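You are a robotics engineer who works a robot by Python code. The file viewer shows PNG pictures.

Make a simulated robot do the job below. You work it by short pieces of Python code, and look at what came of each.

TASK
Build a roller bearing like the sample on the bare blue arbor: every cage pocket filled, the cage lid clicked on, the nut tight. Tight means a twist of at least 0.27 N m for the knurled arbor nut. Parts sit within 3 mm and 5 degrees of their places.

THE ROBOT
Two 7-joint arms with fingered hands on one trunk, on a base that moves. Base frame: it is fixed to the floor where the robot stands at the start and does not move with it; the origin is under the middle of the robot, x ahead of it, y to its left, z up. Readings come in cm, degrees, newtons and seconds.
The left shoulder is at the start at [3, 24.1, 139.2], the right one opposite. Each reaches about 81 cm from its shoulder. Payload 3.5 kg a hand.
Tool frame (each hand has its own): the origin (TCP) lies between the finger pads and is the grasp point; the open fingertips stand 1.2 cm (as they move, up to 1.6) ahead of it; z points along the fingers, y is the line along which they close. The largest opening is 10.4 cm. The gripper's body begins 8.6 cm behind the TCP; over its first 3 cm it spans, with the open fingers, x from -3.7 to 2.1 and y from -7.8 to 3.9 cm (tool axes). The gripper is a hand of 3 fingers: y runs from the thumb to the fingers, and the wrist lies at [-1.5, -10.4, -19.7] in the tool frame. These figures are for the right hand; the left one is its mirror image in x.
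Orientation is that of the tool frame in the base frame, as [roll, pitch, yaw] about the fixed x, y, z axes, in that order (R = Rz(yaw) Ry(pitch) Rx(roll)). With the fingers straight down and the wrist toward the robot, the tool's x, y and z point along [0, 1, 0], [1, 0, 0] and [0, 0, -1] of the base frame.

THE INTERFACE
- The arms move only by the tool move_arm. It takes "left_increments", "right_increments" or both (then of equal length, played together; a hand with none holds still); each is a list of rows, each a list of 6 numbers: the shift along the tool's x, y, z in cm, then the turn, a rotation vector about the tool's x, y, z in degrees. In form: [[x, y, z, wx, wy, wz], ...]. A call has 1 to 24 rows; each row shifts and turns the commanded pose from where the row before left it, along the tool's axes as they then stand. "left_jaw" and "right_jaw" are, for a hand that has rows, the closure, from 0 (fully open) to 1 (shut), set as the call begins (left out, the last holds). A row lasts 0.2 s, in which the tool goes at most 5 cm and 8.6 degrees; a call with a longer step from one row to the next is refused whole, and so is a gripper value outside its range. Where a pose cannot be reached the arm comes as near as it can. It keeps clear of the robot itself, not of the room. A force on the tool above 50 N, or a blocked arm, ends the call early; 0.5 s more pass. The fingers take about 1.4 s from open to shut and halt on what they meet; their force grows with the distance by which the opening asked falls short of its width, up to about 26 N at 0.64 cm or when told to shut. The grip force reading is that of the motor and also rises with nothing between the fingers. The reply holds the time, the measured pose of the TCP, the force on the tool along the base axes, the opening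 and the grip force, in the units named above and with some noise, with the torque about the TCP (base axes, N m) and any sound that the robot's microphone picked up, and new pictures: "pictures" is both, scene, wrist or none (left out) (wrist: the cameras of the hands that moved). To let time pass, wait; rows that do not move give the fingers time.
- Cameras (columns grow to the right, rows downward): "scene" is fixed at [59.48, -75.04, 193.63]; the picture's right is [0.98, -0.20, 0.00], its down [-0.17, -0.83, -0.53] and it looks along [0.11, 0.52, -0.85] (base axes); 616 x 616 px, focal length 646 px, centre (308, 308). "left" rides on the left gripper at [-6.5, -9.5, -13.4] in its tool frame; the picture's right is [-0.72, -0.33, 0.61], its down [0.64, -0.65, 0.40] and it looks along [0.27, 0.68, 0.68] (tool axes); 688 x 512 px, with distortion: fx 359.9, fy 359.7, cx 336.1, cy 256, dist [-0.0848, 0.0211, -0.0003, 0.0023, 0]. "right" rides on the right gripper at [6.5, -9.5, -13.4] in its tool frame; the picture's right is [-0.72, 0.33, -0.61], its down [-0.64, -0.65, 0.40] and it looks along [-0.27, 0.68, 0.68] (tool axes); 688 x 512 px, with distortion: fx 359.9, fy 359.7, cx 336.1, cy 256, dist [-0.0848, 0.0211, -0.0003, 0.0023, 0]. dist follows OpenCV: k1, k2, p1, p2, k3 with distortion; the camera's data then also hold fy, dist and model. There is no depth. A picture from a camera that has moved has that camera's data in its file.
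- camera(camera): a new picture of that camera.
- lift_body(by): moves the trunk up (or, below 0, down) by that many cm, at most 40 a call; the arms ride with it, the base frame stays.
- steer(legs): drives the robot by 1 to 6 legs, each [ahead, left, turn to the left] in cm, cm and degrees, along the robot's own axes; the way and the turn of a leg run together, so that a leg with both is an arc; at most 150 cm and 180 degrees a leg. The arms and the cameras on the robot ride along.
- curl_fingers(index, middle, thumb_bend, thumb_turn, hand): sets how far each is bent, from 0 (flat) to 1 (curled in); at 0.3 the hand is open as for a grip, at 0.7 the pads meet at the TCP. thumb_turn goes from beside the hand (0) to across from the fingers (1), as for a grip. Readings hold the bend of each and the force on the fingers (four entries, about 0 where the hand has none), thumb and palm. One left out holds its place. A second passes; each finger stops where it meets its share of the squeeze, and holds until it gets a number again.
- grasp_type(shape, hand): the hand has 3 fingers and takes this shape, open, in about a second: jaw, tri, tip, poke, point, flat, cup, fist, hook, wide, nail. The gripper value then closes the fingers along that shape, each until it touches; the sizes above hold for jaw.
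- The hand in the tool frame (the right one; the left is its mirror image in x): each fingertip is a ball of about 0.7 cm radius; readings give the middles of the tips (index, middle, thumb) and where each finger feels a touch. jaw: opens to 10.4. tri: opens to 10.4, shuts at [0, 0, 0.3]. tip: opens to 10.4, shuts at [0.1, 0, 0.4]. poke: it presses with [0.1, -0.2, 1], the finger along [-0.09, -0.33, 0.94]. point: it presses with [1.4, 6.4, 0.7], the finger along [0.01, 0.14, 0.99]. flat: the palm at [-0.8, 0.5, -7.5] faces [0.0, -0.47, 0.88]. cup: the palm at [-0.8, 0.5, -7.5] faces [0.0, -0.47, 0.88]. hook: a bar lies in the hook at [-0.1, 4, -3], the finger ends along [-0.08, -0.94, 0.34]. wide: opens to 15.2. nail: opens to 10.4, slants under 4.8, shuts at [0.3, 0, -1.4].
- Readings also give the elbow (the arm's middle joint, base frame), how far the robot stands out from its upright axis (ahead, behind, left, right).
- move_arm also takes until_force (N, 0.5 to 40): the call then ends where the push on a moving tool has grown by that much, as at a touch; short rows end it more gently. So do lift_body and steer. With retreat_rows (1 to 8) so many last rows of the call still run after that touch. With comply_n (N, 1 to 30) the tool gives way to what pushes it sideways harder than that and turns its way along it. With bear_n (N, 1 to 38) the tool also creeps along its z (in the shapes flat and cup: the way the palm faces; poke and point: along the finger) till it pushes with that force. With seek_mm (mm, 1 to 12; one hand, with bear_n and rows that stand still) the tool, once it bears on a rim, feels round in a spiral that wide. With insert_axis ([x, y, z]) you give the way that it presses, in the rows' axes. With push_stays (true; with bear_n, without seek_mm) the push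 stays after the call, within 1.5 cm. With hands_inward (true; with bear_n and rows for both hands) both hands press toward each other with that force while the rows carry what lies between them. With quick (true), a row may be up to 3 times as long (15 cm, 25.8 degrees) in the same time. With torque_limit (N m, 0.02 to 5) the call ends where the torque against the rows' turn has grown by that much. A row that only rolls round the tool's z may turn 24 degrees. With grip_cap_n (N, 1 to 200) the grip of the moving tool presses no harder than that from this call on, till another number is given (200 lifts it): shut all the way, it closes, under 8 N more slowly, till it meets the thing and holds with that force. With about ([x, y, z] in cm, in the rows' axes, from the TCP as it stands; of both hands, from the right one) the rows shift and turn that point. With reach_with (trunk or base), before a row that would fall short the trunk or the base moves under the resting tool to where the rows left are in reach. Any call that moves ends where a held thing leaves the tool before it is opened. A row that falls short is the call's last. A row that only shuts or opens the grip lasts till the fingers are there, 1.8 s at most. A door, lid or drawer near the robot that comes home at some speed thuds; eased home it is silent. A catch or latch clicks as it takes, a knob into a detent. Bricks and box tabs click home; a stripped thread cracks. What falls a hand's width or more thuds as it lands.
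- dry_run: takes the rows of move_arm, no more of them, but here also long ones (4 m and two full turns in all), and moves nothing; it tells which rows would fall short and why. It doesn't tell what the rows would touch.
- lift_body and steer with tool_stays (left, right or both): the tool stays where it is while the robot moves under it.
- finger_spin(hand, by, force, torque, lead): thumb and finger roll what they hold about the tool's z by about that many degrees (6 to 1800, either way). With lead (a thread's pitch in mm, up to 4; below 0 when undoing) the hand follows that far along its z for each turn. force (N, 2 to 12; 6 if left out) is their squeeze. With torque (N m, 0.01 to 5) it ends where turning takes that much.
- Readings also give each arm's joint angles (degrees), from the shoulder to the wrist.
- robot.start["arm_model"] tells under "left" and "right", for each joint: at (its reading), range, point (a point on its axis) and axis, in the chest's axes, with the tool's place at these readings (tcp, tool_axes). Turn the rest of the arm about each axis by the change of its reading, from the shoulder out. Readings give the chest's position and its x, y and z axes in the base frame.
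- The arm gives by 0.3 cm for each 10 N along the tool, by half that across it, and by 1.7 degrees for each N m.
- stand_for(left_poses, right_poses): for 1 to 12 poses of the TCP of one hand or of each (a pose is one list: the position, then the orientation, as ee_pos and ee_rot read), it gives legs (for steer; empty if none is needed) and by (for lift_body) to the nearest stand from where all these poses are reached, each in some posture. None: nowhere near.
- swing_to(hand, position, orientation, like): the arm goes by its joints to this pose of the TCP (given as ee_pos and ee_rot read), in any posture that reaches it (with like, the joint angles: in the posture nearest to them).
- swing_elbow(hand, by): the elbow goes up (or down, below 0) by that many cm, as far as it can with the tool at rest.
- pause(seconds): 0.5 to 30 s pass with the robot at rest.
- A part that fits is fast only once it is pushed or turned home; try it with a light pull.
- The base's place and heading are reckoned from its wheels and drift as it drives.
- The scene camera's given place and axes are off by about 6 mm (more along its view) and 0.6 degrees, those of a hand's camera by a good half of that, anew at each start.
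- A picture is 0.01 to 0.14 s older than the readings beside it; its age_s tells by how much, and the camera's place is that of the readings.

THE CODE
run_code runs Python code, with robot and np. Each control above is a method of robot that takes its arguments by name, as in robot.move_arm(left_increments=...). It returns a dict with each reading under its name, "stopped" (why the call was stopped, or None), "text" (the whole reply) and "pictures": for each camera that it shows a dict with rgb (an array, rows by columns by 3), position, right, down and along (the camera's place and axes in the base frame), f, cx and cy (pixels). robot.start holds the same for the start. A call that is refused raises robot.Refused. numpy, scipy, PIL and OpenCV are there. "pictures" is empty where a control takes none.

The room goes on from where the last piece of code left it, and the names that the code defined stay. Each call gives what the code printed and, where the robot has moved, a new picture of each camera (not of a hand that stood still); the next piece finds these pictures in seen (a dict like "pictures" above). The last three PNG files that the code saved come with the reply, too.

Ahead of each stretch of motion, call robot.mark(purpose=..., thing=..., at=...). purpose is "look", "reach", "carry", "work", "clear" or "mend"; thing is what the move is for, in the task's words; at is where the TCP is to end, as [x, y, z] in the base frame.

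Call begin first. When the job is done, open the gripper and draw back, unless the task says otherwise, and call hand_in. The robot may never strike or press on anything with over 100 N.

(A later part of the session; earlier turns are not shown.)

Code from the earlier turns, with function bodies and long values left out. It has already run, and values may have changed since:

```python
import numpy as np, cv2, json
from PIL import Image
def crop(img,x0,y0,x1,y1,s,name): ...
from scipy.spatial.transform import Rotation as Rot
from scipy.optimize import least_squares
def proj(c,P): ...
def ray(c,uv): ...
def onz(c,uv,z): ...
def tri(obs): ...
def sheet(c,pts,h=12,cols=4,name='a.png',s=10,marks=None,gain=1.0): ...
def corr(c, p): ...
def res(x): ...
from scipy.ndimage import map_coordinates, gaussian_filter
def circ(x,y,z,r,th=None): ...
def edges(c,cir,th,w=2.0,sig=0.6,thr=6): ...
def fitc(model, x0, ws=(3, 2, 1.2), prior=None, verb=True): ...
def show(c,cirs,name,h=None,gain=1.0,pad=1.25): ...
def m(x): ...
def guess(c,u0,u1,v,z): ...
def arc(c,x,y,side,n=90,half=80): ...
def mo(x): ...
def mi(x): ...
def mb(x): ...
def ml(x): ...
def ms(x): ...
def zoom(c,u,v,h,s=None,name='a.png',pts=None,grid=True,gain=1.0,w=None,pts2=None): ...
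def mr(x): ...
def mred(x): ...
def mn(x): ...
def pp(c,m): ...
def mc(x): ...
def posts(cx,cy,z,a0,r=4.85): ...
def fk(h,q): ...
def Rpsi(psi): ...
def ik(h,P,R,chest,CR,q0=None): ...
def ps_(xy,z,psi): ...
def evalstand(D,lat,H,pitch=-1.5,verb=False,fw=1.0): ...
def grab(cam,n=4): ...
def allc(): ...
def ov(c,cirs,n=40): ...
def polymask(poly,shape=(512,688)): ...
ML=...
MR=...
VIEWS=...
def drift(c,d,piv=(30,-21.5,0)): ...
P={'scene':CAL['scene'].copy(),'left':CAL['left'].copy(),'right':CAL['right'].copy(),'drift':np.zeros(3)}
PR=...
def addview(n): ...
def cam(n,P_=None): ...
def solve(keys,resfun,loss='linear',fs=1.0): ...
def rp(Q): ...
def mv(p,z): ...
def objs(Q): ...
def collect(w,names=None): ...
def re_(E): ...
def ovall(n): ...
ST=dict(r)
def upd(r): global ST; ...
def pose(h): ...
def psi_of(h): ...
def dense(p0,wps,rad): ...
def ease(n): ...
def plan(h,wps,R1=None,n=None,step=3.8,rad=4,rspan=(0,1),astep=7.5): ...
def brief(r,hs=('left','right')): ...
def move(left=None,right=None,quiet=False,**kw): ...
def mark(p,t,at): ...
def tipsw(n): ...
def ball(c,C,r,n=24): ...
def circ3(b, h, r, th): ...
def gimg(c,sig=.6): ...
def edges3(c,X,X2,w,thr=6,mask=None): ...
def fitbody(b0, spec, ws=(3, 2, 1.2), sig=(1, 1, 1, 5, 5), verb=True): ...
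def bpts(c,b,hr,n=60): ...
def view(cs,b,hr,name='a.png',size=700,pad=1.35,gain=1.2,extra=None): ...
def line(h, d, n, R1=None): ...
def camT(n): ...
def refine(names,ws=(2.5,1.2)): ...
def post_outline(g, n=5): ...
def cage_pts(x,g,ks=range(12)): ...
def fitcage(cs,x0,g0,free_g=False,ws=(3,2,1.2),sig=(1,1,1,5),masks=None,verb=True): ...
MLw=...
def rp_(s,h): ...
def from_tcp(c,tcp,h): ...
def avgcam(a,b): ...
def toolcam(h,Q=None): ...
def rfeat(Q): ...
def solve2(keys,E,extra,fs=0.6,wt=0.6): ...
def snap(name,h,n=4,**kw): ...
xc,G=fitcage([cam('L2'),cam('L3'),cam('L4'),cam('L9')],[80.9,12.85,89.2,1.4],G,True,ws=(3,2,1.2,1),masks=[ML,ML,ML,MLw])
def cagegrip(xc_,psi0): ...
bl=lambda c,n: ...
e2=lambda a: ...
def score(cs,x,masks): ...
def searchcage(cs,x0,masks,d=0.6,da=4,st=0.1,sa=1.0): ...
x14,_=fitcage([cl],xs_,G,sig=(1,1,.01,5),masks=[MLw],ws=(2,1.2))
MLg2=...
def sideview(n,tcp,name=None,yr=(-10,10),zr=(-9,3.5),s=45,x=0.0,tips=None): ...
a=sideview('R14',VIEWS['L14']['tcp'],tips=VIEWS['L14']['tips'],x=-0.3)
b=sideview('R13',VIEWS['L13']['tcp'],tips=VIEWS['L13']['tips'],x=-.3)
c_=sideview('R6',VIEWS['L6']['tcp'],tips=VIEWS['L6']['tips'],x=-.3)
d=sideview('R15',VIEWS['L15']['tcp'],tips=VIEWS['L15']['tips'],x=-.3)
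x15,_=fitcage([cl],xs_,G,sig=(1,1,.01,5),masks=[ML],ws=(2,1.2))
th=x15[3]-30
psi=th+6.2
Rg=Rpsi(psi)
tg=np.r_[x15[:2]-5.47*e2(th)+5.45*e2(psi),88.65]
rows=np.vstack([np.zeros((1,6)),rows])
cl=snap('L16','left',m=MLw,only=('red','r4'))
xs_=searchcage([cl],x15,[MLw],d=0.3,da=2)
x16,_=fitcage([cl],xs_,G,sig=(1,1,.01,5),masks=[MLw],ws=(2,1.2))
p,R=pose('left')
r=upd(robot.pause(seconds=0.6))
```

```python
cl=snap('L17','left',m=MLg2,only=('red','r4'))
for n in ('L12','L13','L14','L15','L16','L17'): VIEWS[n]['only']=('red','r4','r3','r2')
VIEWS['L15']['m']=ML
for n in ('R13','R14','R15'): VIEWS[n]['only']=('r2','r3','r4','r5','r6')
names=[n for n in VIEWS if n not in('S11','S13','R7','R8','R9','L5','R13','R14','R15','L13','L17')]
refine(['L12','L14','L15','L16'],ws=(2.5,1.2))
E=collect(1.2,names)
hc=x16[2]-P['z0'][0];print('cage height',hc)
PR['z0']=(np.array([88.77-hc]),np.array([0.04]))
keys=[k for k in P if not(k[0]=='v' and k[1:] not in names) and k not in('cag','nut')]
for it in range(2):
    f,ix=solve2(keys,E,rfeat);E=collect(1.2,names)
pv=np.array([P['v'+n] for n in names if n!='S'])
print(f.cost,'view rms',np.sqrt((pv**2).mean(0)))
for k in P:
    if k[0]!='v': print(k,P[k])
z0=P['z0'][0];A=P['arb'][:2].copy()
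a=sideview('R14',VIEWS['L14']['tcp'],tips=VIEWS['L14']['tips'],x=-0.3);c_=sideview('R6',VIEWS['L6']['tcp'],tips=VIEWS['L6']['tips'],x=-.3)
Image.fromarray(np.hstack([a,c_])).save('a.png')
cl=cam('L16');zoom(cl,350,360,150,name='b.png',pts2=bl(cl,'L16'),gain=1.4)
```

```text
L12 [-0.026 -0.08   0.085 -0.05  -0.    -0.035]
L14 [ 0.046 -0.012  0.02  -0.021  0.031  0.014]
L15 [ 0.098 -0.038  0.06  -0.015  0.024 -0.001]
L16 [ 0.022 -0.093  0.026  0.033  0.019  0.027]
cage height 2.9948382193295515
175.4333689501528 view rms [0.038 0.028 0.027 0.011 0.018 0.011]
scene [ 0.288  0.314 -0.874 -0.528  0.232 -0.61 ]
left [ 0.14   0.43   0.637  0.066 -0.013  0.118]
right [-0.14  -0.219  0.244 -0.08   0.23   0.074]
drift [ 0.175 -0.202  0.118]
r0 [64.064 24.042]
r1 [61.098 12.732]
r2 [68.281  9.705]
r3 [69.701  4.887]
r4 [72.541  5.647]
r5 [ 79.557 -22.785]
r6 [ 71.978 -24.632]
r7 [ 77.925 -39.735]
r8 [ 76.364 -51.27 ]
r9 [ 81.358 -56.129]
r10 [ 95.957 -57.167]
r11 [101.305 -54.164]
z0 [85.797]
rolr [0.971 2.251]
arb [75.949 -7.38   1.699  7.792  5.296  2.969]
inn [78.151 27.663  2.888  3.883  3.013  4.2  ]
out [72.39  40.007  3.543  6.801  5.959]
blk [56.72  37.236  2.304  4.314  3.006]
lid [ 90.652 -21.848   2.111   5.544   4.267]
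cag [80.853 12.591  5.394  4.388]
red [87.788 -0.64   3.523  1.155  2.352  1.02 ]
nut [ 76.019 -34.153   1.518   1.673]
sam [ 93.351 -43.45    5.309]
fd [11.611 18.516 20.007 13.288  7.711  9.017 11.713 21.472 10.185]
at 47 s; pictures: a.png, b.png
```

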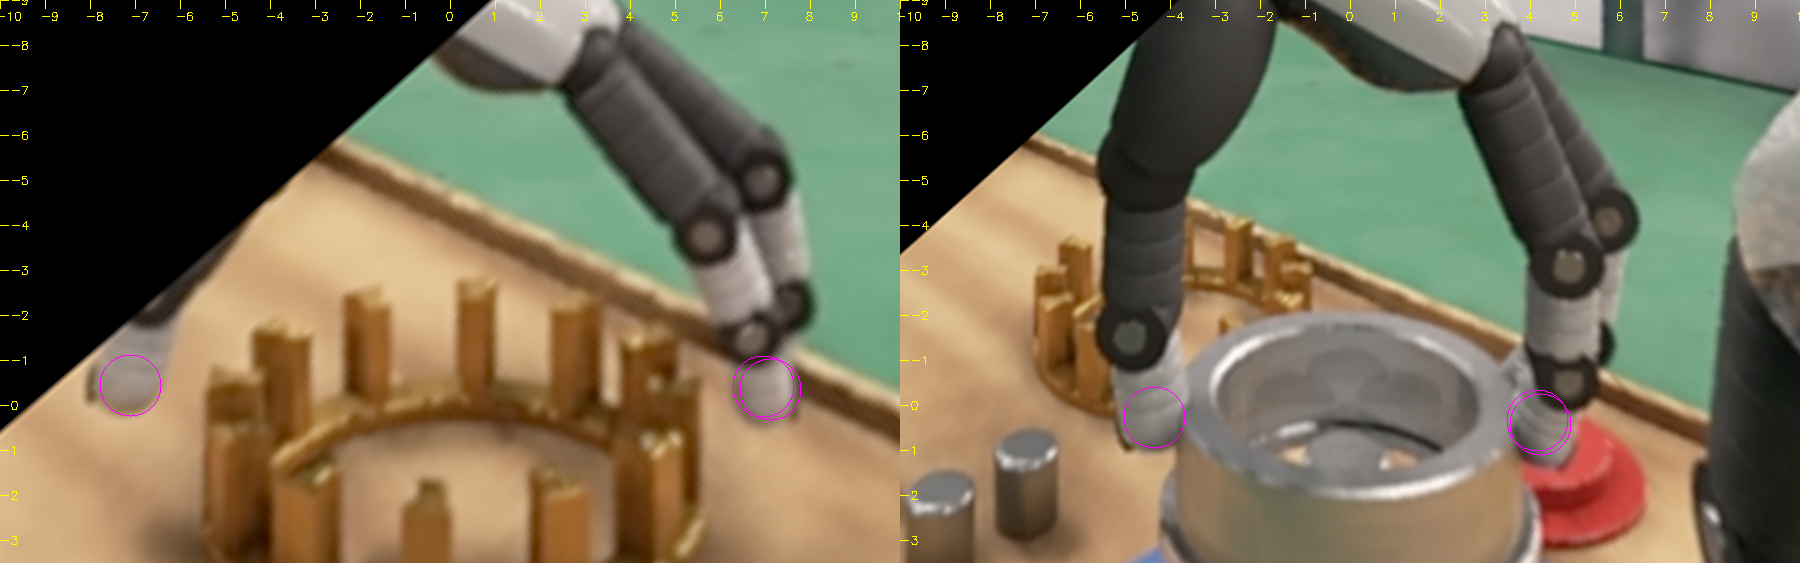

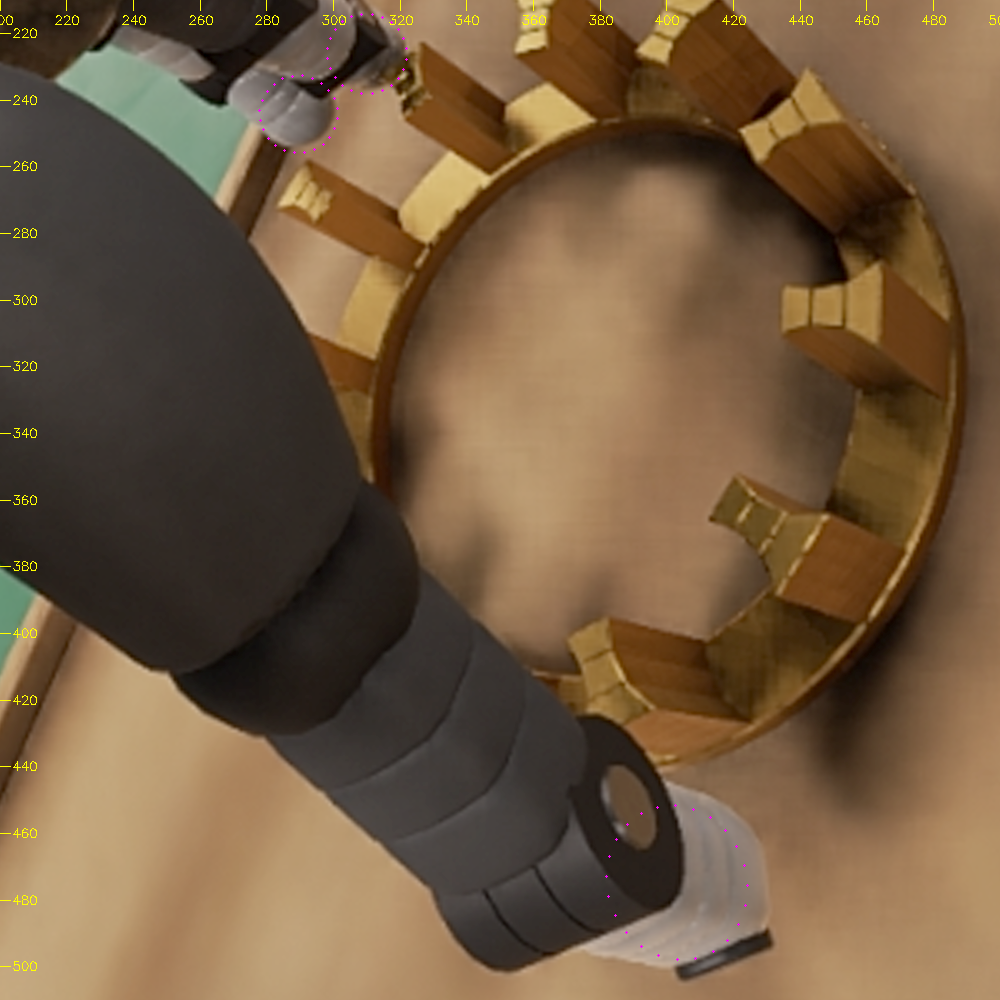

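```python
ZC=z0+2.99
cl=cam('L17');x0=x16.copy();x0[2]=ZC;x0[:2]-=0.6*e2(-20)
xs_=searchcage([cl],x0,[MLg2],d=0.5,da=4);x17,_=fitcage([cl],xs_,G,sig=(1,1,.01,5),masks=[MLg2],ws=(2,1.2))
p,R=pose('left');print('cage in tool',R.T@(x17[:3]-p),'posts',[(R.T@(x17[:3]+5.47*np.r_[e2(x17[3]+s),0]-p)) for s in(-30,0,150)])
th=x17[3]-30;psi=th+6.2;Rg=Rpsi(psi)
tg=np.r_[x17[:2]-5.47*e2(th)+5.45*e2(psi),87.85];print(tg,psi,p)
zoom(cl,360,340,150,name='a.png',pts=proj(cl,cage_pts(x17,G)[0]),pts2=bl(cl,'L17'),gain=1.3)
```

```text
cage [77.851 14.801 88.792  3.406  4.336  5.469  4.902  1.043] n 105 med 0.34
cage in tool [-0.623 -0.465 -0.038] posts [array([-1.27 ,  4.966, -0.096]), array([ 1.532,  4.562, -0.087]), array([ 0.024, -5.897,  0.02 ])]
[78.069 15.35  87.85 ] -20.394309910555855 [78.5  15.23 88.75]
at 47 s; pictures: a.png
```

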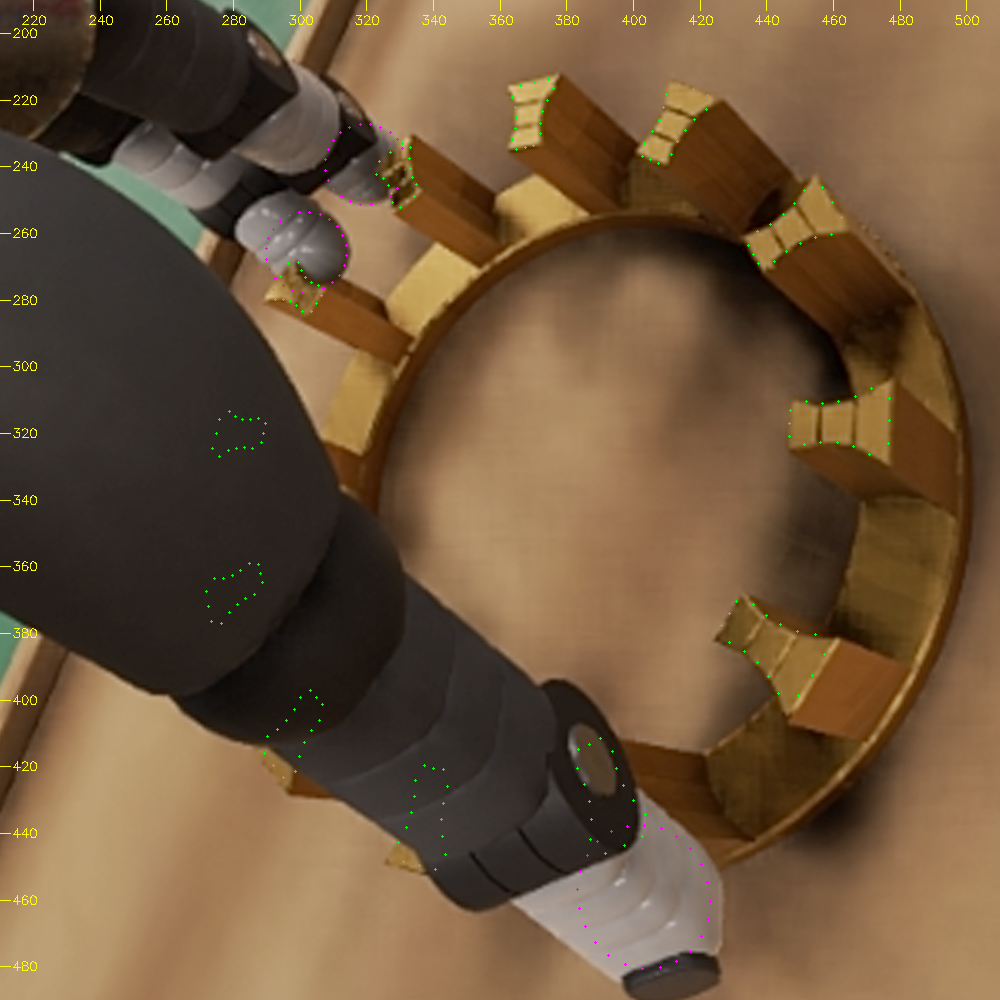

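```python
rows=np.vstack([np.zeros((3,6)),plan('left',[tg+[0,0,-0.1]],Rg,n=3)])
r=move(left=rows,left_jaw=0.17)
p,R=pose('left');print('posts',[(R.T@(x17[:3]+5.47*np.r_[e2(x17[3]+s),0]-p)) for s in(-30,0,150)])
r=move(left=np.zeros((1,6)),left_jaw=0.5,grip_cap_n=18)
r=upd(robot.pause(seconds=0.6));brief(r,['left'])
```

```text
t 49.7 stopped: None
  left [78.11 15.25 87.58] rot [179.4, -0.1, 69.4] F [-0.4, 0.0, 0.3] T [0.01, 0.03, 0.01] w 12.67 gf 0.1 ff [0.1, 0.0, 0.0, 0.1, 0.1, 0.1]
     tips [[-0.61, 6.99, -0.39], [1.12, 7.13, -0.19], [0.02, -7.1, -0.49]] q [38.3, 25.1, -31.7, 70.5, 50.8, -56.9, -24.0] el [40.78, 19.45, 108.3]
  > left joints allow a turn about the tool's z of: [40.0, -130.0]
posts [array([-1.08 ,  5.368, -1.158]), array([ 1.716,  4.925, -1.157]), array([ 0.062, -5.511, -1.27 ])]
t 51.1 stopped: None
  left [78.14 15.38 87.73] rot [179.5, 0.0, 69.4] F [-1.2, 1.0, 3.5] T [0.03, 0.13, -0.03] w 9.82 gf 17.8 ff [0.1, 11.6, 0.0, 0.0, 14.2, 0.0]
     tips [[-0.51, 4.19, 0.68], [1.18, 6.44, 0.15], [-0.07, -5.28, 0.34]] q [38.4, 25.1, -31.6, 70.5, 50.9, -57.1, -24.0] el [40.78, 19.45, 108.3]
  > left_mean force: [-0.38, 0.65, 1.35]
  > left_touch: [-, [0.99, 6.01, 0.16], [-0.18, -4.48, -1.25]]
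  > right_mean force: [0.19, 0.24, 0.13]
  > left joints allow a turn about the tool's z of: [40.0, -130.0]
t 51.7 stopped: None
  left [78.16 15.35 87.71] rot [179.4, -0.1, 69.4] F [-1.4, 0.2, 3.3] T [0.0, -0.09, 0.02] w 9.67 gf 18.0 ff [0.1, 10.8, 0.1, 0.1, 13.0, 0.0]
     tips [[-0.46, 4.11, 0.77], [1.2, 6.4, 0.32], [0.0, -5.14, 0.24]] q [38.4, 25.1, -31.6, 70.5, 50.9, -57.0, -24.1] el [40.78, 19.45, 108.3]
  > left_mean force: [-2.34, 1.16, 3.28]
  > left_touch: [-, [1.02, 6.05, 0.28], [-0.17, -4.51, -1.19]]
  > right_mean force: [-0.19, -0.26, 0.05]
at 52 s; pictures: scene, left
```

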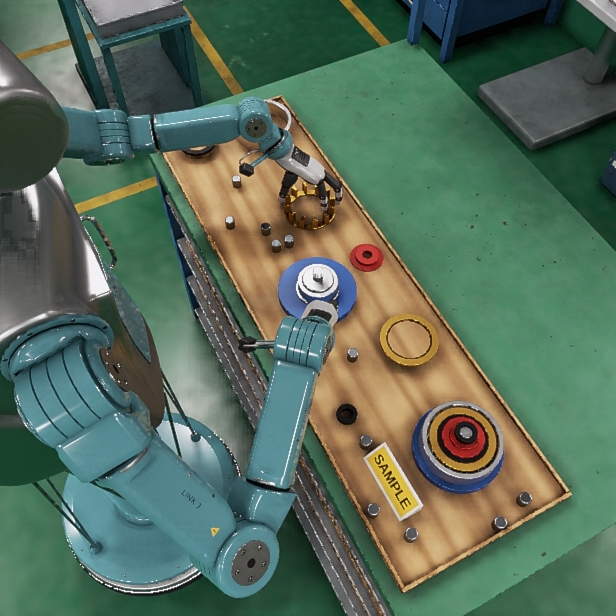

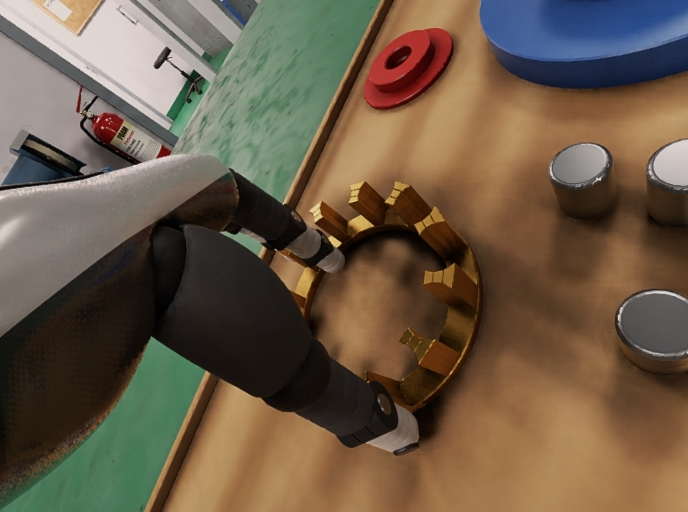

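```python
cl=snap('L18','left',m=MLg2|polymask([(300,220),(350,250),(340,280),(290,270)]),only=('red','r4'))
p,R=pose('left');x0=x17.copy();x0[:2]+=0.95*e2(-20)
xs_=searchcage([cl],x0,[VIEWS['L18']['m']],d=0.6,da=8);x18,_=fitcage([cl],xs_,G,sig=(1,1,.01,5),masks=[VIEWS['L18']['m']],ws=(2,1.2))
print('cage in tool',R.T@(x18[:3]-p),'posts',[(R.T@(x18[:3]+5.47*np.r_[e2(x18[3]+s),0]-p)) for s in(-30,0,150)])
mark('carry','cage',np.r_[A,90])
r=move(left=np.vstack([line('left',[0,0,1.5],5),np.zeros((2,6))]))
cl=snap('L19','left',m=VIEWS['L18']['m'],only=('red','r4'));cr=snap('R19','right',m=MR,only=('r2','r3','r4','r5','r6'))
sideview('R19',pose('left'),name='a.png',tips=ST['left_fingertips'],zr=(-7,6))
```

```text
cage [78.722 14.079 88.798  1.395  4.336  5.469  4.902  1.043] n 80 med 0.44
cage in tool [-0.99   0.985 -1.08 ] posts [array([-1.751,  6.401, -1.024]), array([ 1.059,  6.056, -1.023]), array([-0.228, -4.431, -1.135])]
t 53.1 stopped: None
  left [78.16 15.49 89.01] rot [179.5, 0.0, 69.4] F [-0.7, 0.0, -3.1] T [0.03, 0.01, -0.03] w 9.8 gf 18.7 ff [0.0, 14.5, 0.1, 0.1, 14.1, 0.1]
     tips [[-0.49, 3.67, 0.7], [1.11, 6.42, 0.29], [0.05, -5.35, 0.37]] q [38.9, 25.9, -31.4, 72.9, 50.6, -59.2, -22.4] el [40.82, 19.41, 109.02]
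  > left_mean force: [0.03, 0.16, -3.22]
  > left_touch: [-, [0.93, 5.95, 0.3], [-0.08, -4.58, -1.01]]
  > right_mean force: [0.06, -0.04, 0.7]
  > left joints allow a turn about the tool's z of: [50.0, -130.0]
at 53 s; pictures: scene, left, a.png
```

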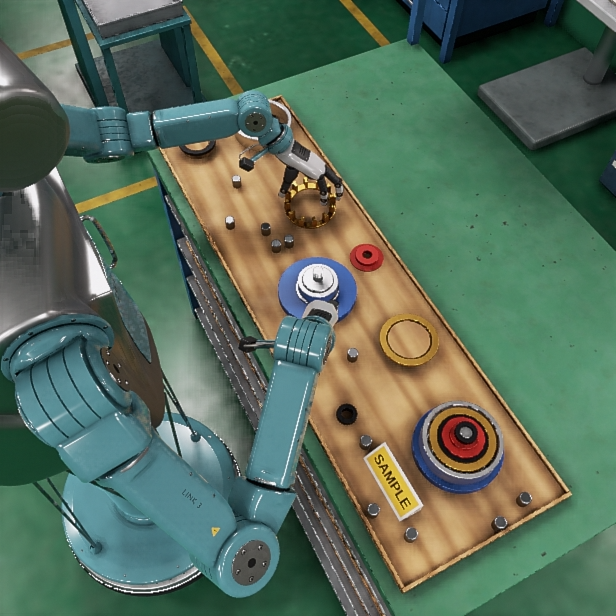

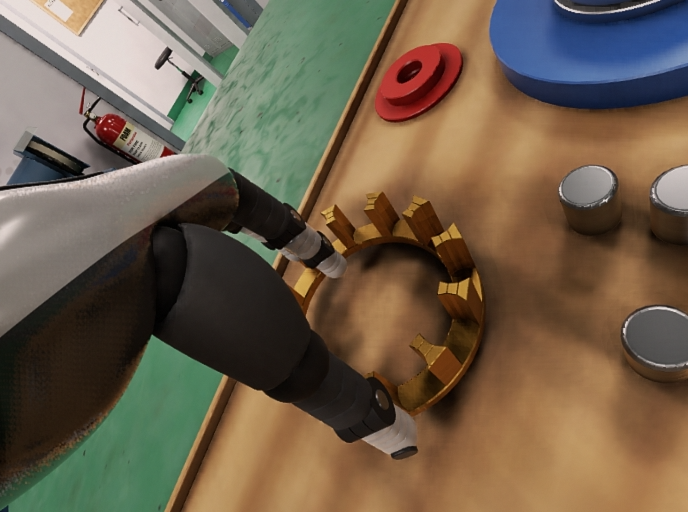

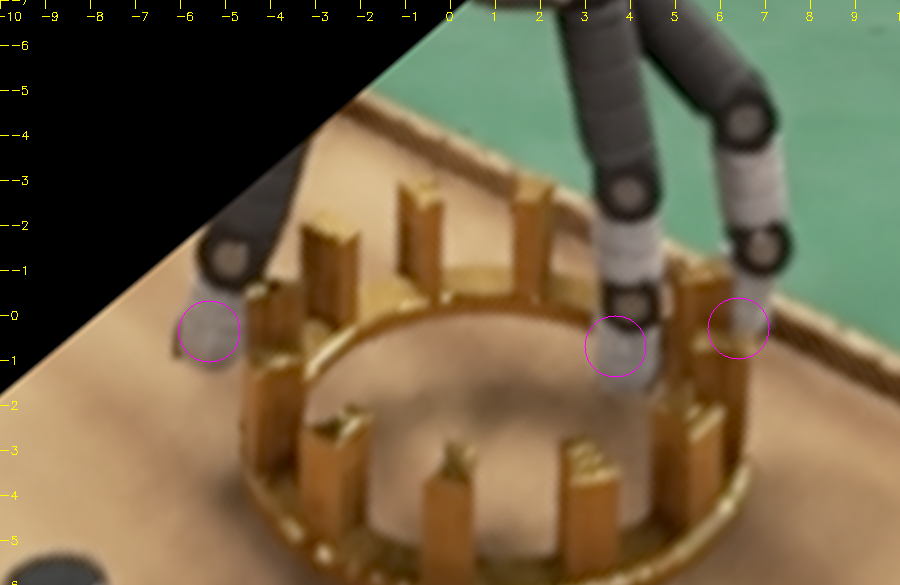

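```python
def cage6(v):
    X,X2=cage_pts([0,0,0,v[3]],G);R=Rot.from_rotvec(np.radians([v[4],v[5],0])).as_matrix()
    return X@R.T+v[:3],X2@R.T+v[:3]
def score6(cs,v,masks):
    X,X2=cage6(v);s=0
    for c,m in zip(cs,masks):
        g=gimg(c);p=proj(c,X);t=proj(c,X2)-p;t/=np.linalg.norm(t,axis=1,keepdims=True);n=np.stack([t[:,1],-t[:,0]],1)
        H,W=c['rgb'].shape[:2];ok=(p[:,0]>2)&(p[:,0]<W-3)&(p[:,1]>2)&(p[:,1]<H-3)
        if m is not None: ok&=~m[np.clip(p[:,1].astype(int),0,H-1),np.clip(p[:,0].astype(int),0,W-1)]
        a,b_=p[ok]+n[ok],p[ok]-n[ok]
        d=np.stack([map_coordinates(gg,[a[:,1],a[:,0]],order=1)-map_coordinates(gg,[b_[:,1],b_[:,0]],order=1) for gg in g],1)
        s+=np.sqrt(np.linalg.norm(d,axis=1)).sum()
    return s
def fitcage6(cs,v0,masks,ws=(3,2,1.2),sg=(1,1,1,5,8,8)):
    v=np.array(v0,float);v0=v.copy();sg=np.array(sg,float)
    for w in ws:
        X,X2=cage6(v);E=[edges3(c,X,X2,w,thr=8,mask=m) for c,m in zip(cs,masks)]
        def F(v):
            X,_=cage6(v);r=np.concatenate([np.sum((proj(c,X)-q)*n,1)[ok] for c,(ok,q,n) in zip(cs,E)])
            return np.r_[np.sign(r)*0.5*np.sqrt(np.log1p((r/0.5)**2))/0.8,(v-v0)/sg]
        f=least_squares(F,v,x_scale=sg);v=f.x
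    print('cage6',v,'n',len(f.fun),'med',np.median(np.abs(f.fun[:-6])).round(2));return v
p,R=pose('left');m19=VIEWS['L18']['m']
a_=p+R@[0.93,5.95,0.3];b_=p+R@[-0.08,-4.58,-1.01];ax=(a_-b_)/np.linalg.norm(a_-b_)
best=[]
for ang in np.arange(-20,21,1.):
  for dz in (1.0,1.15,1.3):
    for dx in (-.15,0,.15):
      for dy in (-.1,.05,.2):
        Rr=Rot.from_rotvec(ax*np.radians(ang));c0=x18[:3]+[dx,dy,dz];c1=b_+Rr.apply(c0-b_);rv=np.degrees(Rr.as_rotvec())
        v=np.r_[c1,x18[3]+rv[2],rv[:2]];best.append((score6([cl,cr],v,[m19,None]),ang,v))
best.sort(key=lambda t:-t[0]);print(best[0])
v19=fitcage6([cl,cr],best[0][2],[m19,None])
a=zoom(cl,380,310,130,s=3,name=None,pts=proj(cl,cage6(v19)[0]),gain=1.3);b=zoom(cr,300,60,65,s=6,name=None,pts=proj(cr,cage6(v19)[0]))
Image.fromarray(np.hstack([a,b])).save('a.png')
```

```text
(np.float64(1934.983482827708), np.float64(11.0), array([78.664, 13.909, 89.621,  0.138, 10.549, -2.852]))
cage6 [78.647 13.95  89.643 -0.643  9.003 -3.097] n 251 med 0.4
at 53 s; pictures: a.png
```

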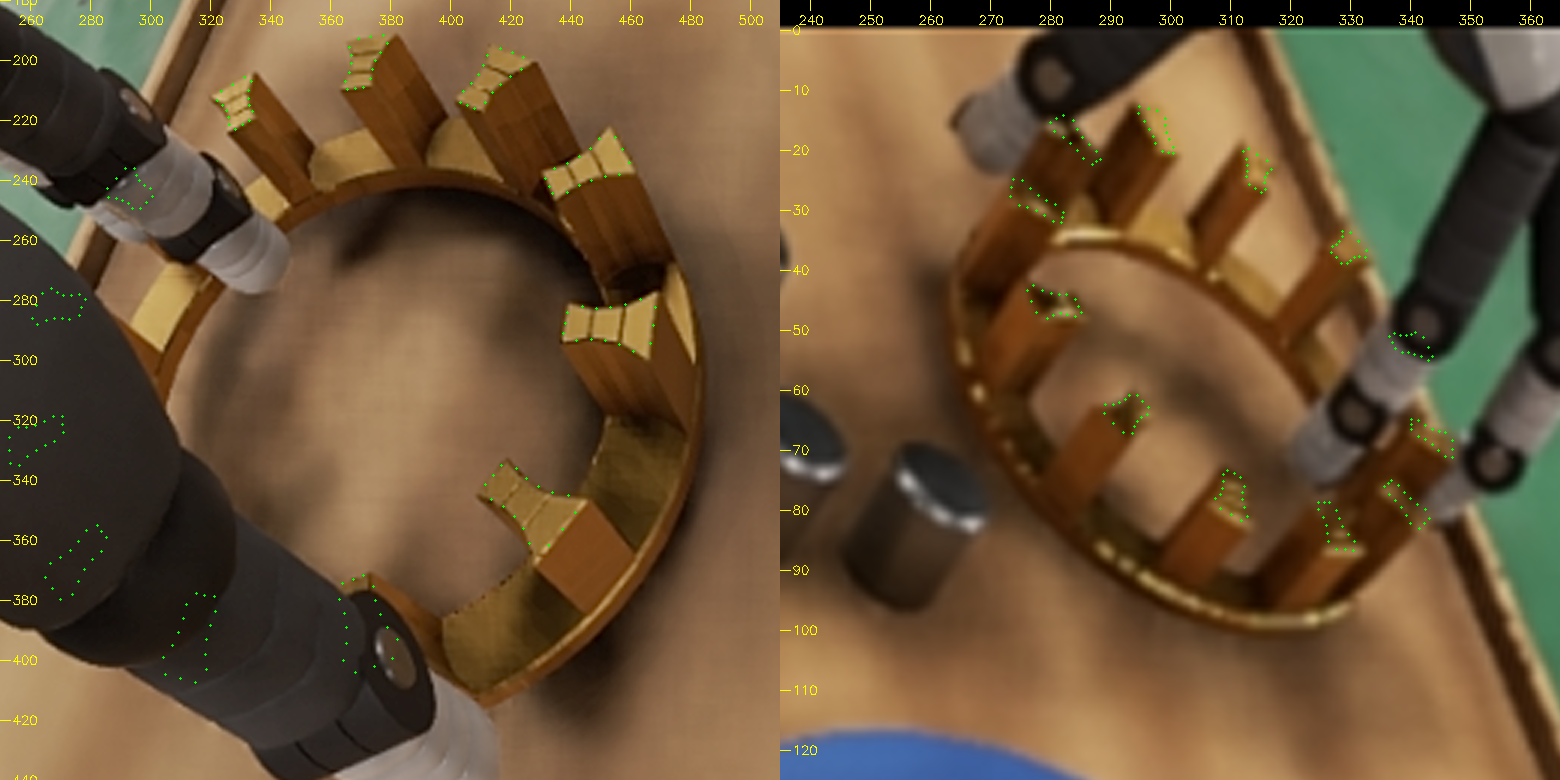

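```python
mark('mend','cage',np.r_[x18[:2],87.8])
r=move(left=line('left',[0,0,-1.35],4),quiet=True)
r=move(left=np.zeros((1,6)),left_jaw=0.1)
cl=snap('L20','left',m=MLw,only=('red','r4'))
xs_=searchcage([cl],x18,[MLw],d=0.6,da=5);x20,_=fitcage([cl],xs_,G,sig=(1,1,.01,5),masks=[MLw],ws=(2,1.2))
p,R=pose('left');print('cage in tool',R.T@(x20[:3]-p))
```

```text
t 56.5 stopped: None
  left [78.17 15.3  87.73] rot [178.9, -0.1, 69.5] F [-0.3, 0.2, -0.8] T [-0.01, 0.0, 0.04] w 13.77 gf 0.1 ff [0.0, 0.1, 0.0, 0.0, 0.1, 0.0]
     tips [[-0.58, 7.39, -0.75], [1.1, 7.65, -0.74], [0.16, -7.55, -0.8]] q [38.1, 25.3, -31.3, 71.0, 51.0, -56.7, -24.0] el [40.86, 19.24, 108.25]
  > left_mean force: [-0.11, 0.14, -0.07]
  > right_mean force: [0.09, 0.24, 0.27]
  > left joints allow a turn about the tool's z of: [40.0, -130.0]
cage [78.504 14.013 88.804  0.371  4.336  5.469  4.902  1.043] n 124 med 0.35
cage in tool [-1.086  0.784 -1.061]
at 57 s; pictures: scene, left
```

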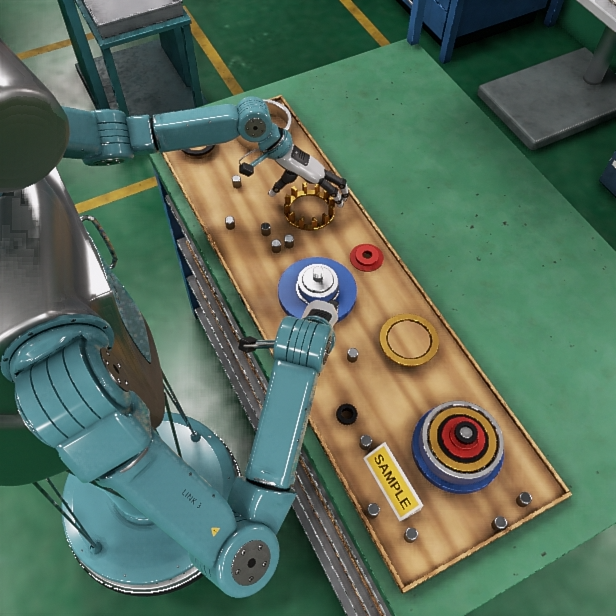

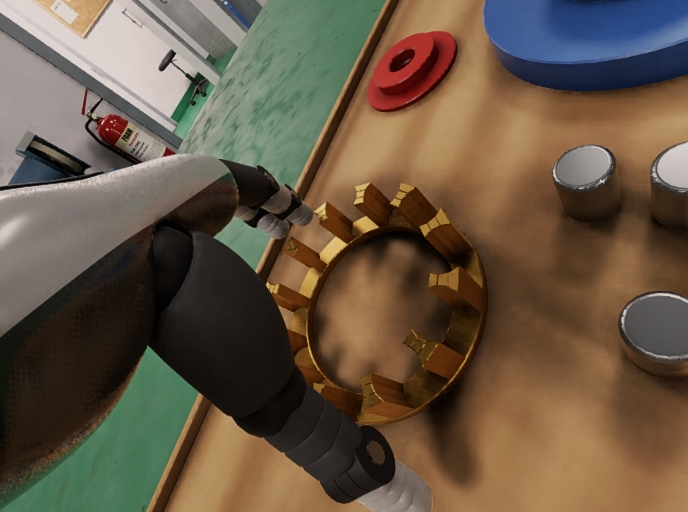

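```python
th=x20[3]-30;psi=th-5.7;Rg=Rpsi(psi)
tg=np.r_[x20[:2],87.8]-Rg@[0.6,0.65,0]
r=move(left=plan('left',[tg],Rg,n=4))
cl=snap('L21','left',m=MLw,only=('red','r4'))
xs_=searchcage([cl],x20,[MLw],d=0.3,da=2);x21,_=fitcage([cl],xs_,G,sig=(1,1,.01,5),masks=[MLw],ws=(2,1.2))
p,R=pose('left');print('cage in tool',R.T@(x21[:3]-p),'posts',[(R.T@(x21[:3]+5.47*np.r_[e2(x21[3]+s),0]-p)) for s in(-30,150)],ST['left_bend'])
```

```text
t 57.6 stopped: None
  left [77.63 13.92 87.75] rot [-179.5, 0.2, 54.4] F [-0.2, 0.1, 0.3] T [-0.01, -0.03, 0.01] w 13.72 gf 0.1 ff [0.0, 0.0, 0.1, 0.0, 0.0, 0.1]
     tips [[-0.58, 7.48, -0.76], [1.11, 7.59, -0.73], [0.16, -7.55, -0.8]] q [42.2, 24.2, -33.6, 64.9, 61.4, -61.9, -42.3] el [42.58, 19.16, 109.58]
  > left joints allow a turn about the tool's z of: [30.0, -140.0]
cage [78.594 14.004 88.812  0.098  4.336  5.469  4.902  1.043] n 94 med 0.46
cage in tool [ 0.625  0.726 -1.071] posts [array([ 1.168,  6.168, -1.12 ]), array([ 0.082, -4.717, -1.021])] [0.2, 0.21, 0.0, 1.0]
at 58 s; pictures: scene, left
```

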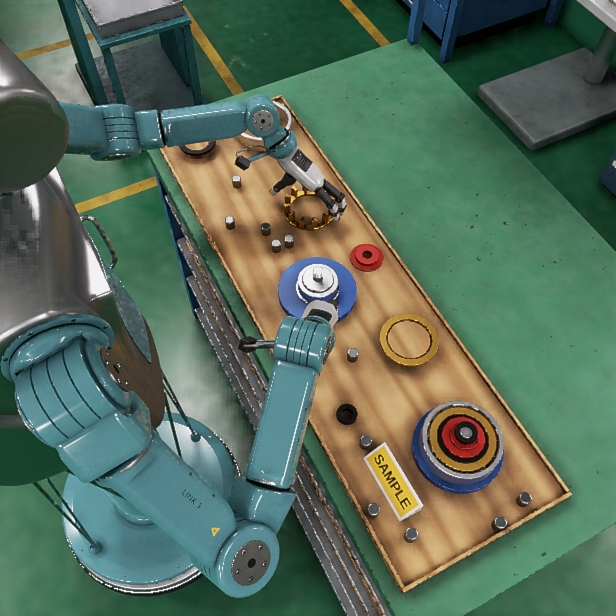

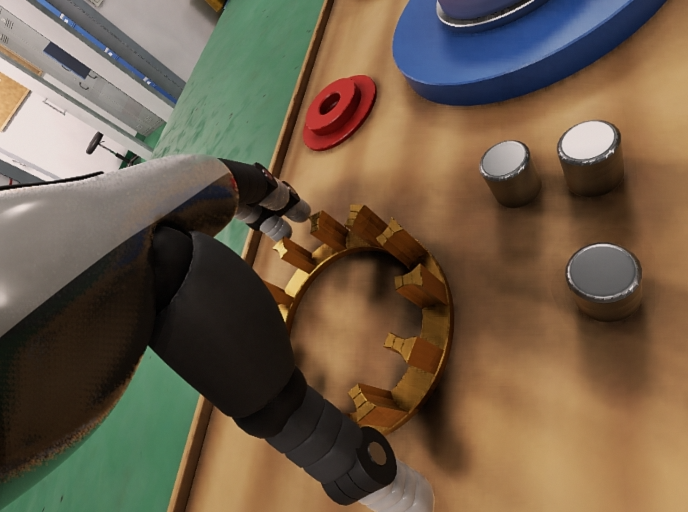

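```python
r=upd(robot.curl_fingers(middle=0.55,thumb_bend=0.55,hand='left'));brief(r,['left']);print(r['left_bend'])
r=upd(robot.pause(seconds=0.5));brief(r,['left']);print(r['left_bend'])
```

```text
t 58.9 stopped: None
  left [77.6  13.87 87.75] rot [-179.4, 0.2, 54.5] F [1.7, -0.1, 0.9] T [-0.01, -0.03, -0.01] w 11.07 gf 3.1 ff [0.1, 2.7, 0.1, 0.0, 2.9, 0.1]
     tips [[-0.58, 7.48, -0.76], [1.22, 5.39, 0.08], [1.63, -4.85, 0.25]] q [42.0, 24.3, -33.5, 65.3, 61.4, -61.9, -42.0] el [42.14, 19.17, 109.44]
  > left_mean force: [0.71, -0.54, 0.49]
  > left_touch: [-, [1.14, 4.93, 0.03], [1.49, -4.83, -0.56]]
  > right_mean force: [-0.07, 0.1, 0.06]
[0.2, 0.35, 0.34, 1.0]
t 59.4 stopped: None
  left [77.58 13.91 87.7 ] rot [-179.4, 0.2, 54.5] F [1.3, -0.9, -0.5] T [0.03, 0.0, 0.02] w 10.61 gf 1.6 ff [0.0, 1.5, 0.0, 0.1, 0.1, 0.1]
     tips [[-0.58, 7.48, -0.76], [1.23, 5.21, 0.11], [1.35, -4.31, 0.11]] q [42.0, 24.3, -33.5, 65.1, 61.4, -61.9, -42.1] el [42.14, 19.17, 109.44]
  > left_mean force: [1.79, -0.78, 1.15]
  > left_touch: [-, [1.06, 4.64, 0.06], -]
  > right_mean force: [-0.28, -0.14, 0.06]
[0.2, 0.37, 0.36, 1.0]
at 60 s; pictures: scene, left
```

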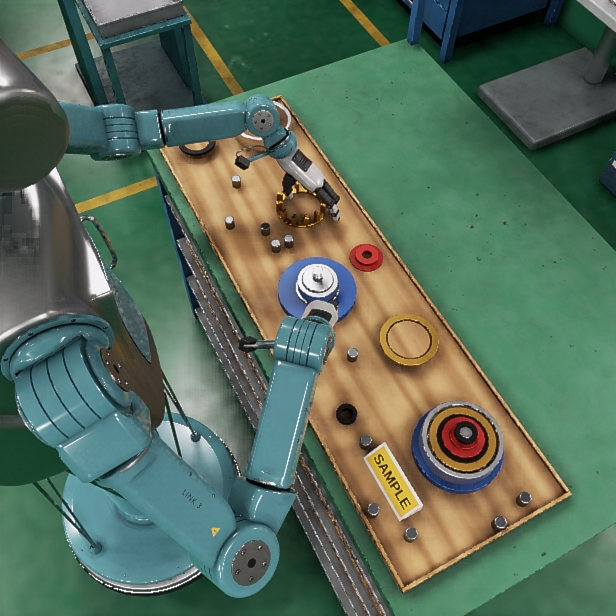

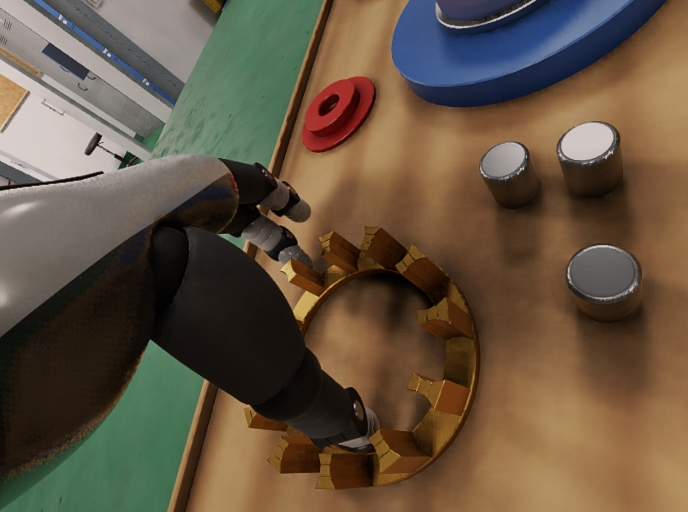

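```python
mark('mend','cage',pose('left')[0]+[0,0,2.8])
r=move(left=plan('left',[pose('left')[0]+[0,0,2.9]],step=1.4))
MLx=polymask([(0,185),(200,148),(260,165),(330,220),(345,290),(385,420),(375,455),(300,440),(160,345),(60,480),(0,512)])
cl=snap('L22','left',m=MLx,only=('red','r4'));cr=snap('R22','right',m=MR,only=('r2','r3','r4','r5','r6'))
S22=snap('S22','scene',2,only=())
zoom(S22,300,205,40,name='a.png')
```

```text
t 61.5 stopped: None
  left [77.48 13.99 90.62] rot [-179.4, 0.2, 54.6] F [0.0, -0.3, -0.2] T [-0.03, 0.01, 0.01] w 10.6 gf 0.1 ff [0.0, 0.1, 0.0, 0.0, 0.0, 0.1]
     tips [[-0.58, 7.48, -0.76], [0.88, 2.84, 0.12], [1.34, -4.44, 0.2]] q [43.0, 26.2, -33.1, 70.4, 61.1, -65.6, -38.0] el [42.06, 20.0, 109.88]
  > left joints allow a turn about the tool's z of: [40.0, -150.0]
at 62 s; pictures: scene, left, a.png
```

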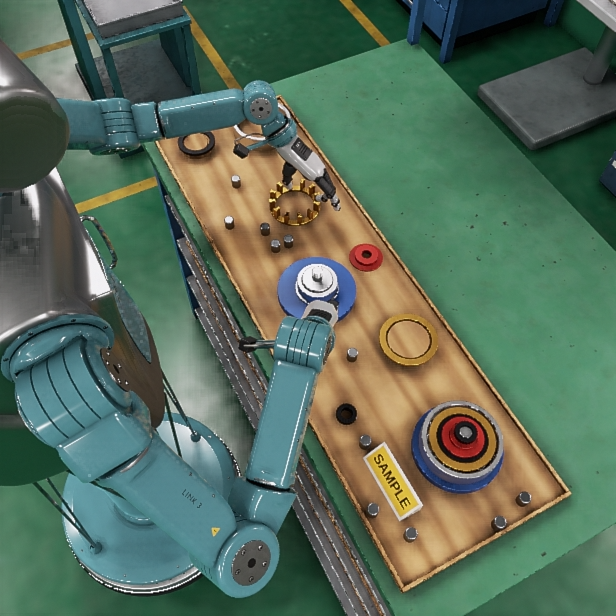

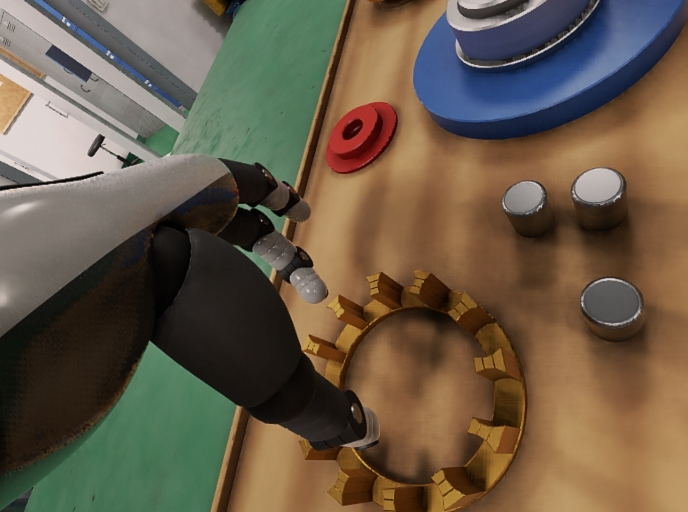

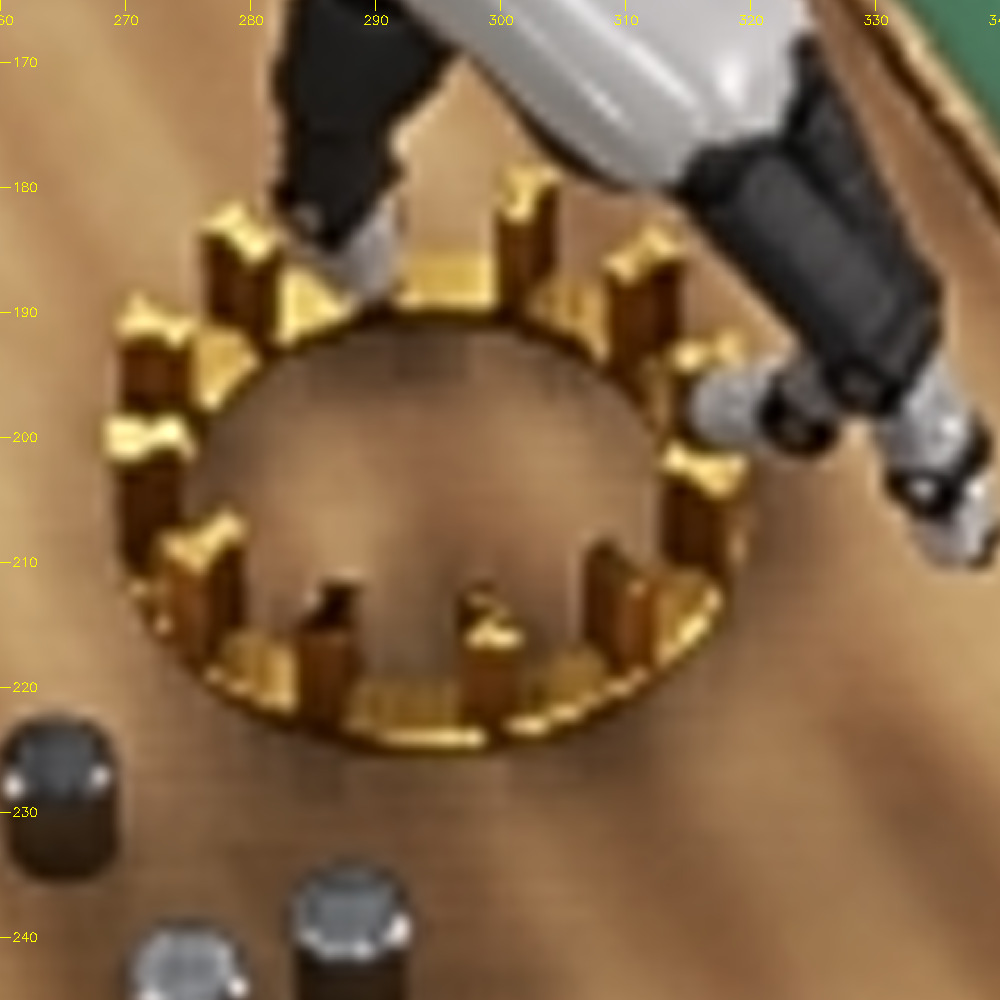

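```python
c0=onz(S22,[(294,199.3)],ZC)[0];print(c0)
xs_=searchcage([cl,cr],np.r_[c0,0.5],[MLx,None],d=0.4,da=5);x22,_=fitcage([cl,cr],xs_,G,sig=(1,1,.01,5),masks=[MLx,None],ws=(2,1.2))
th=x22[3]-30;psi=th-5.7;Rg=Rpsi(psi)
tg=np.r_[x22[:2],87.85]-Rg@[0.58,0.5,0]
mark('mend','cage',tg)
rows=plan('left',[np.r_[tg[:2],90.9],tg],Rg,rad=0.6,n=9,rspan=(0,.4))
r=move(left=np.vstack([np.zeros((1,6)),rows]),left_jaw=0.12)
print(r['left_shape'],r['left_bend'])
cl=snap('L23','left',m=MLw,only=('red','r4'))
xs_=searchcage([cl],x22,[MLw],d=0.3,da=2);x23,_=fitcage([cl],xs_,G,sig=(1,1,.01,5),masks=[MLw],ws=(2,1.2))
p,R=pose('left');print('cage in tool',R.T@(x23[:3]-p),'posts',[(R.T@(x23[:3]+5.47*np.r_[e2(x23[3]+s),0]-p)) for s in(-30,150)])
```

```text
[75.425 15.062 88.787]
cage [75.608 15.485 88.794  2.118  4.336  5.469  4.902  1.043] n 177 med 0.58
t 64.5 stopped: None
  left [74.93 15.07 87.95] rot [179.7, 0.0, 56.3] F [-0.5, 0.4, 0.2] T [0.01, 0.03, 0.03] w 13.38 gf 0.1 ff [0.1, 0.0, 0.0, 0.1, 0.1, 0.1]
     tips [[-0.62, 7.28, -0.64], [1.16, 7.32, -0.69], [0.08, -7.36, -0.69]] q [36.8, 29.2, -31.5, 73.9, 61.5, -61.7, -38.6] el [39.23, 20.76, 108.78]
  > left joints allow a turn about the tool's z of: [50.0, -160.0]
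wide [0.22, 0.22, 0.0, 1.0]
cage [75.586 15.799 88.795  0.613  4.336  5.469  4.902  1.043] n 103 med 0.42
cage in tool [ 0.97   0.146 -0.845] posts [array([ 1.381,  5.6  , -0.816]), array([ 0.559, -5.309, -0.873])]
at 64 s; pictures: scene, left
```

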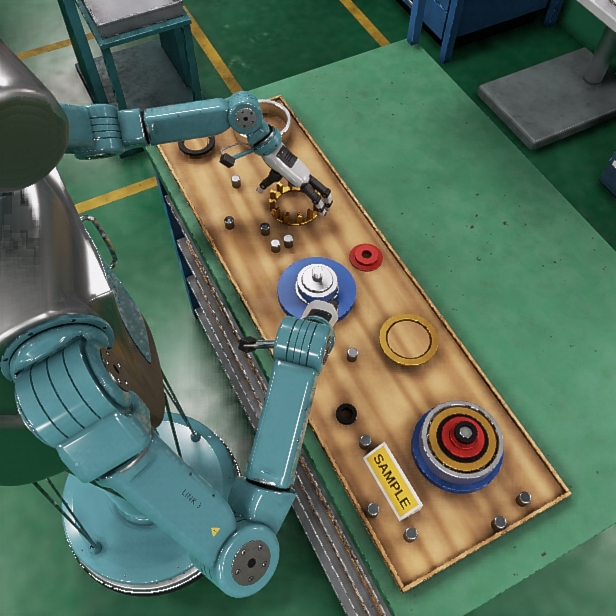

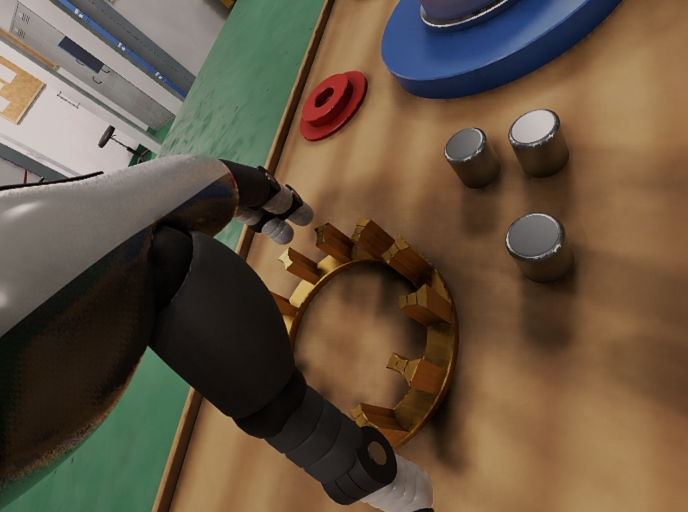

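```python
xs_=searchcage([cl],x23,[MLw],d=0.4,da=3);x23,_=fitcage([cl],xs_,G,sig=(1,1,.01,5),masks=[MLw],ws=(2,1.2))
zoom(cl,360,330,130,name='a.png',pts=proj(cl,cage_pts(x23,G)[0]),pts2=bl(cl,'L23'),gain=1.3)
th=x23[3]-30;psi=th-5.7;Rg=Rpsi(psi)
tg=np.r_[x23[:2],87.8]-Rg@[0.58,0.4,0]
r=move(left=plan('left',[tg],Rg,n=2))
cl=snap('L24','left',m=MLw,only=('red','r4'))
xs_=searchcage([cl],x23,[MLw],d=0.3,da=2);x24,_=fitcage([cl],xs_,G,sig=(1,1,.01,5),masks=[MLw],ws=(2,1.2))
p,R=pose('left');print('cage in tool',R.T@(x24[:3]-p),'posts',[(R.T@(x24[:3]+5.47*np.r_[e2(x24[3]+s),0]-p)) for s in(-30,150)])
```

```text
cage [75.584 15.799 88.797  0.627  4.336  5.469  4.902  1.043] n 102 med 0.41
t 65.3 stopped: None
  left [74.97 15.61 87.79] rot [-179.9, 0.1, 54.8] F [0.0, 0.3, 0.2] T [0.02, 0.0, -0.02] w 13.38 gf 0.1 ff [0.0, 0.0, 0.0, 0.0, 0.0, 0.0]
     tips [[-0.62, 7.28, -0.64], [1.16, 7.32, -0.69], [0.08, -7.36, -0.69]] q [37.7, 29.1, -31.5, 71.8, 63.0, -62.4, -41.4] el [39.42, 20.65, 109.04]
  > left joints allow a turn about the tool's z of: [40.0, -160.0]
cage [75.695 15.78  88.8    0.327  4.336  5.469  4.902  1.043] n 97 med 0.38
cage in tool [ 0.555  0.493 -1.012] posts [array([ 1.082,  5.937, -1.022]), array([ 0.028, -4.952, -1.001])]
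at 65 s; pictures: scene, left, a.png
```

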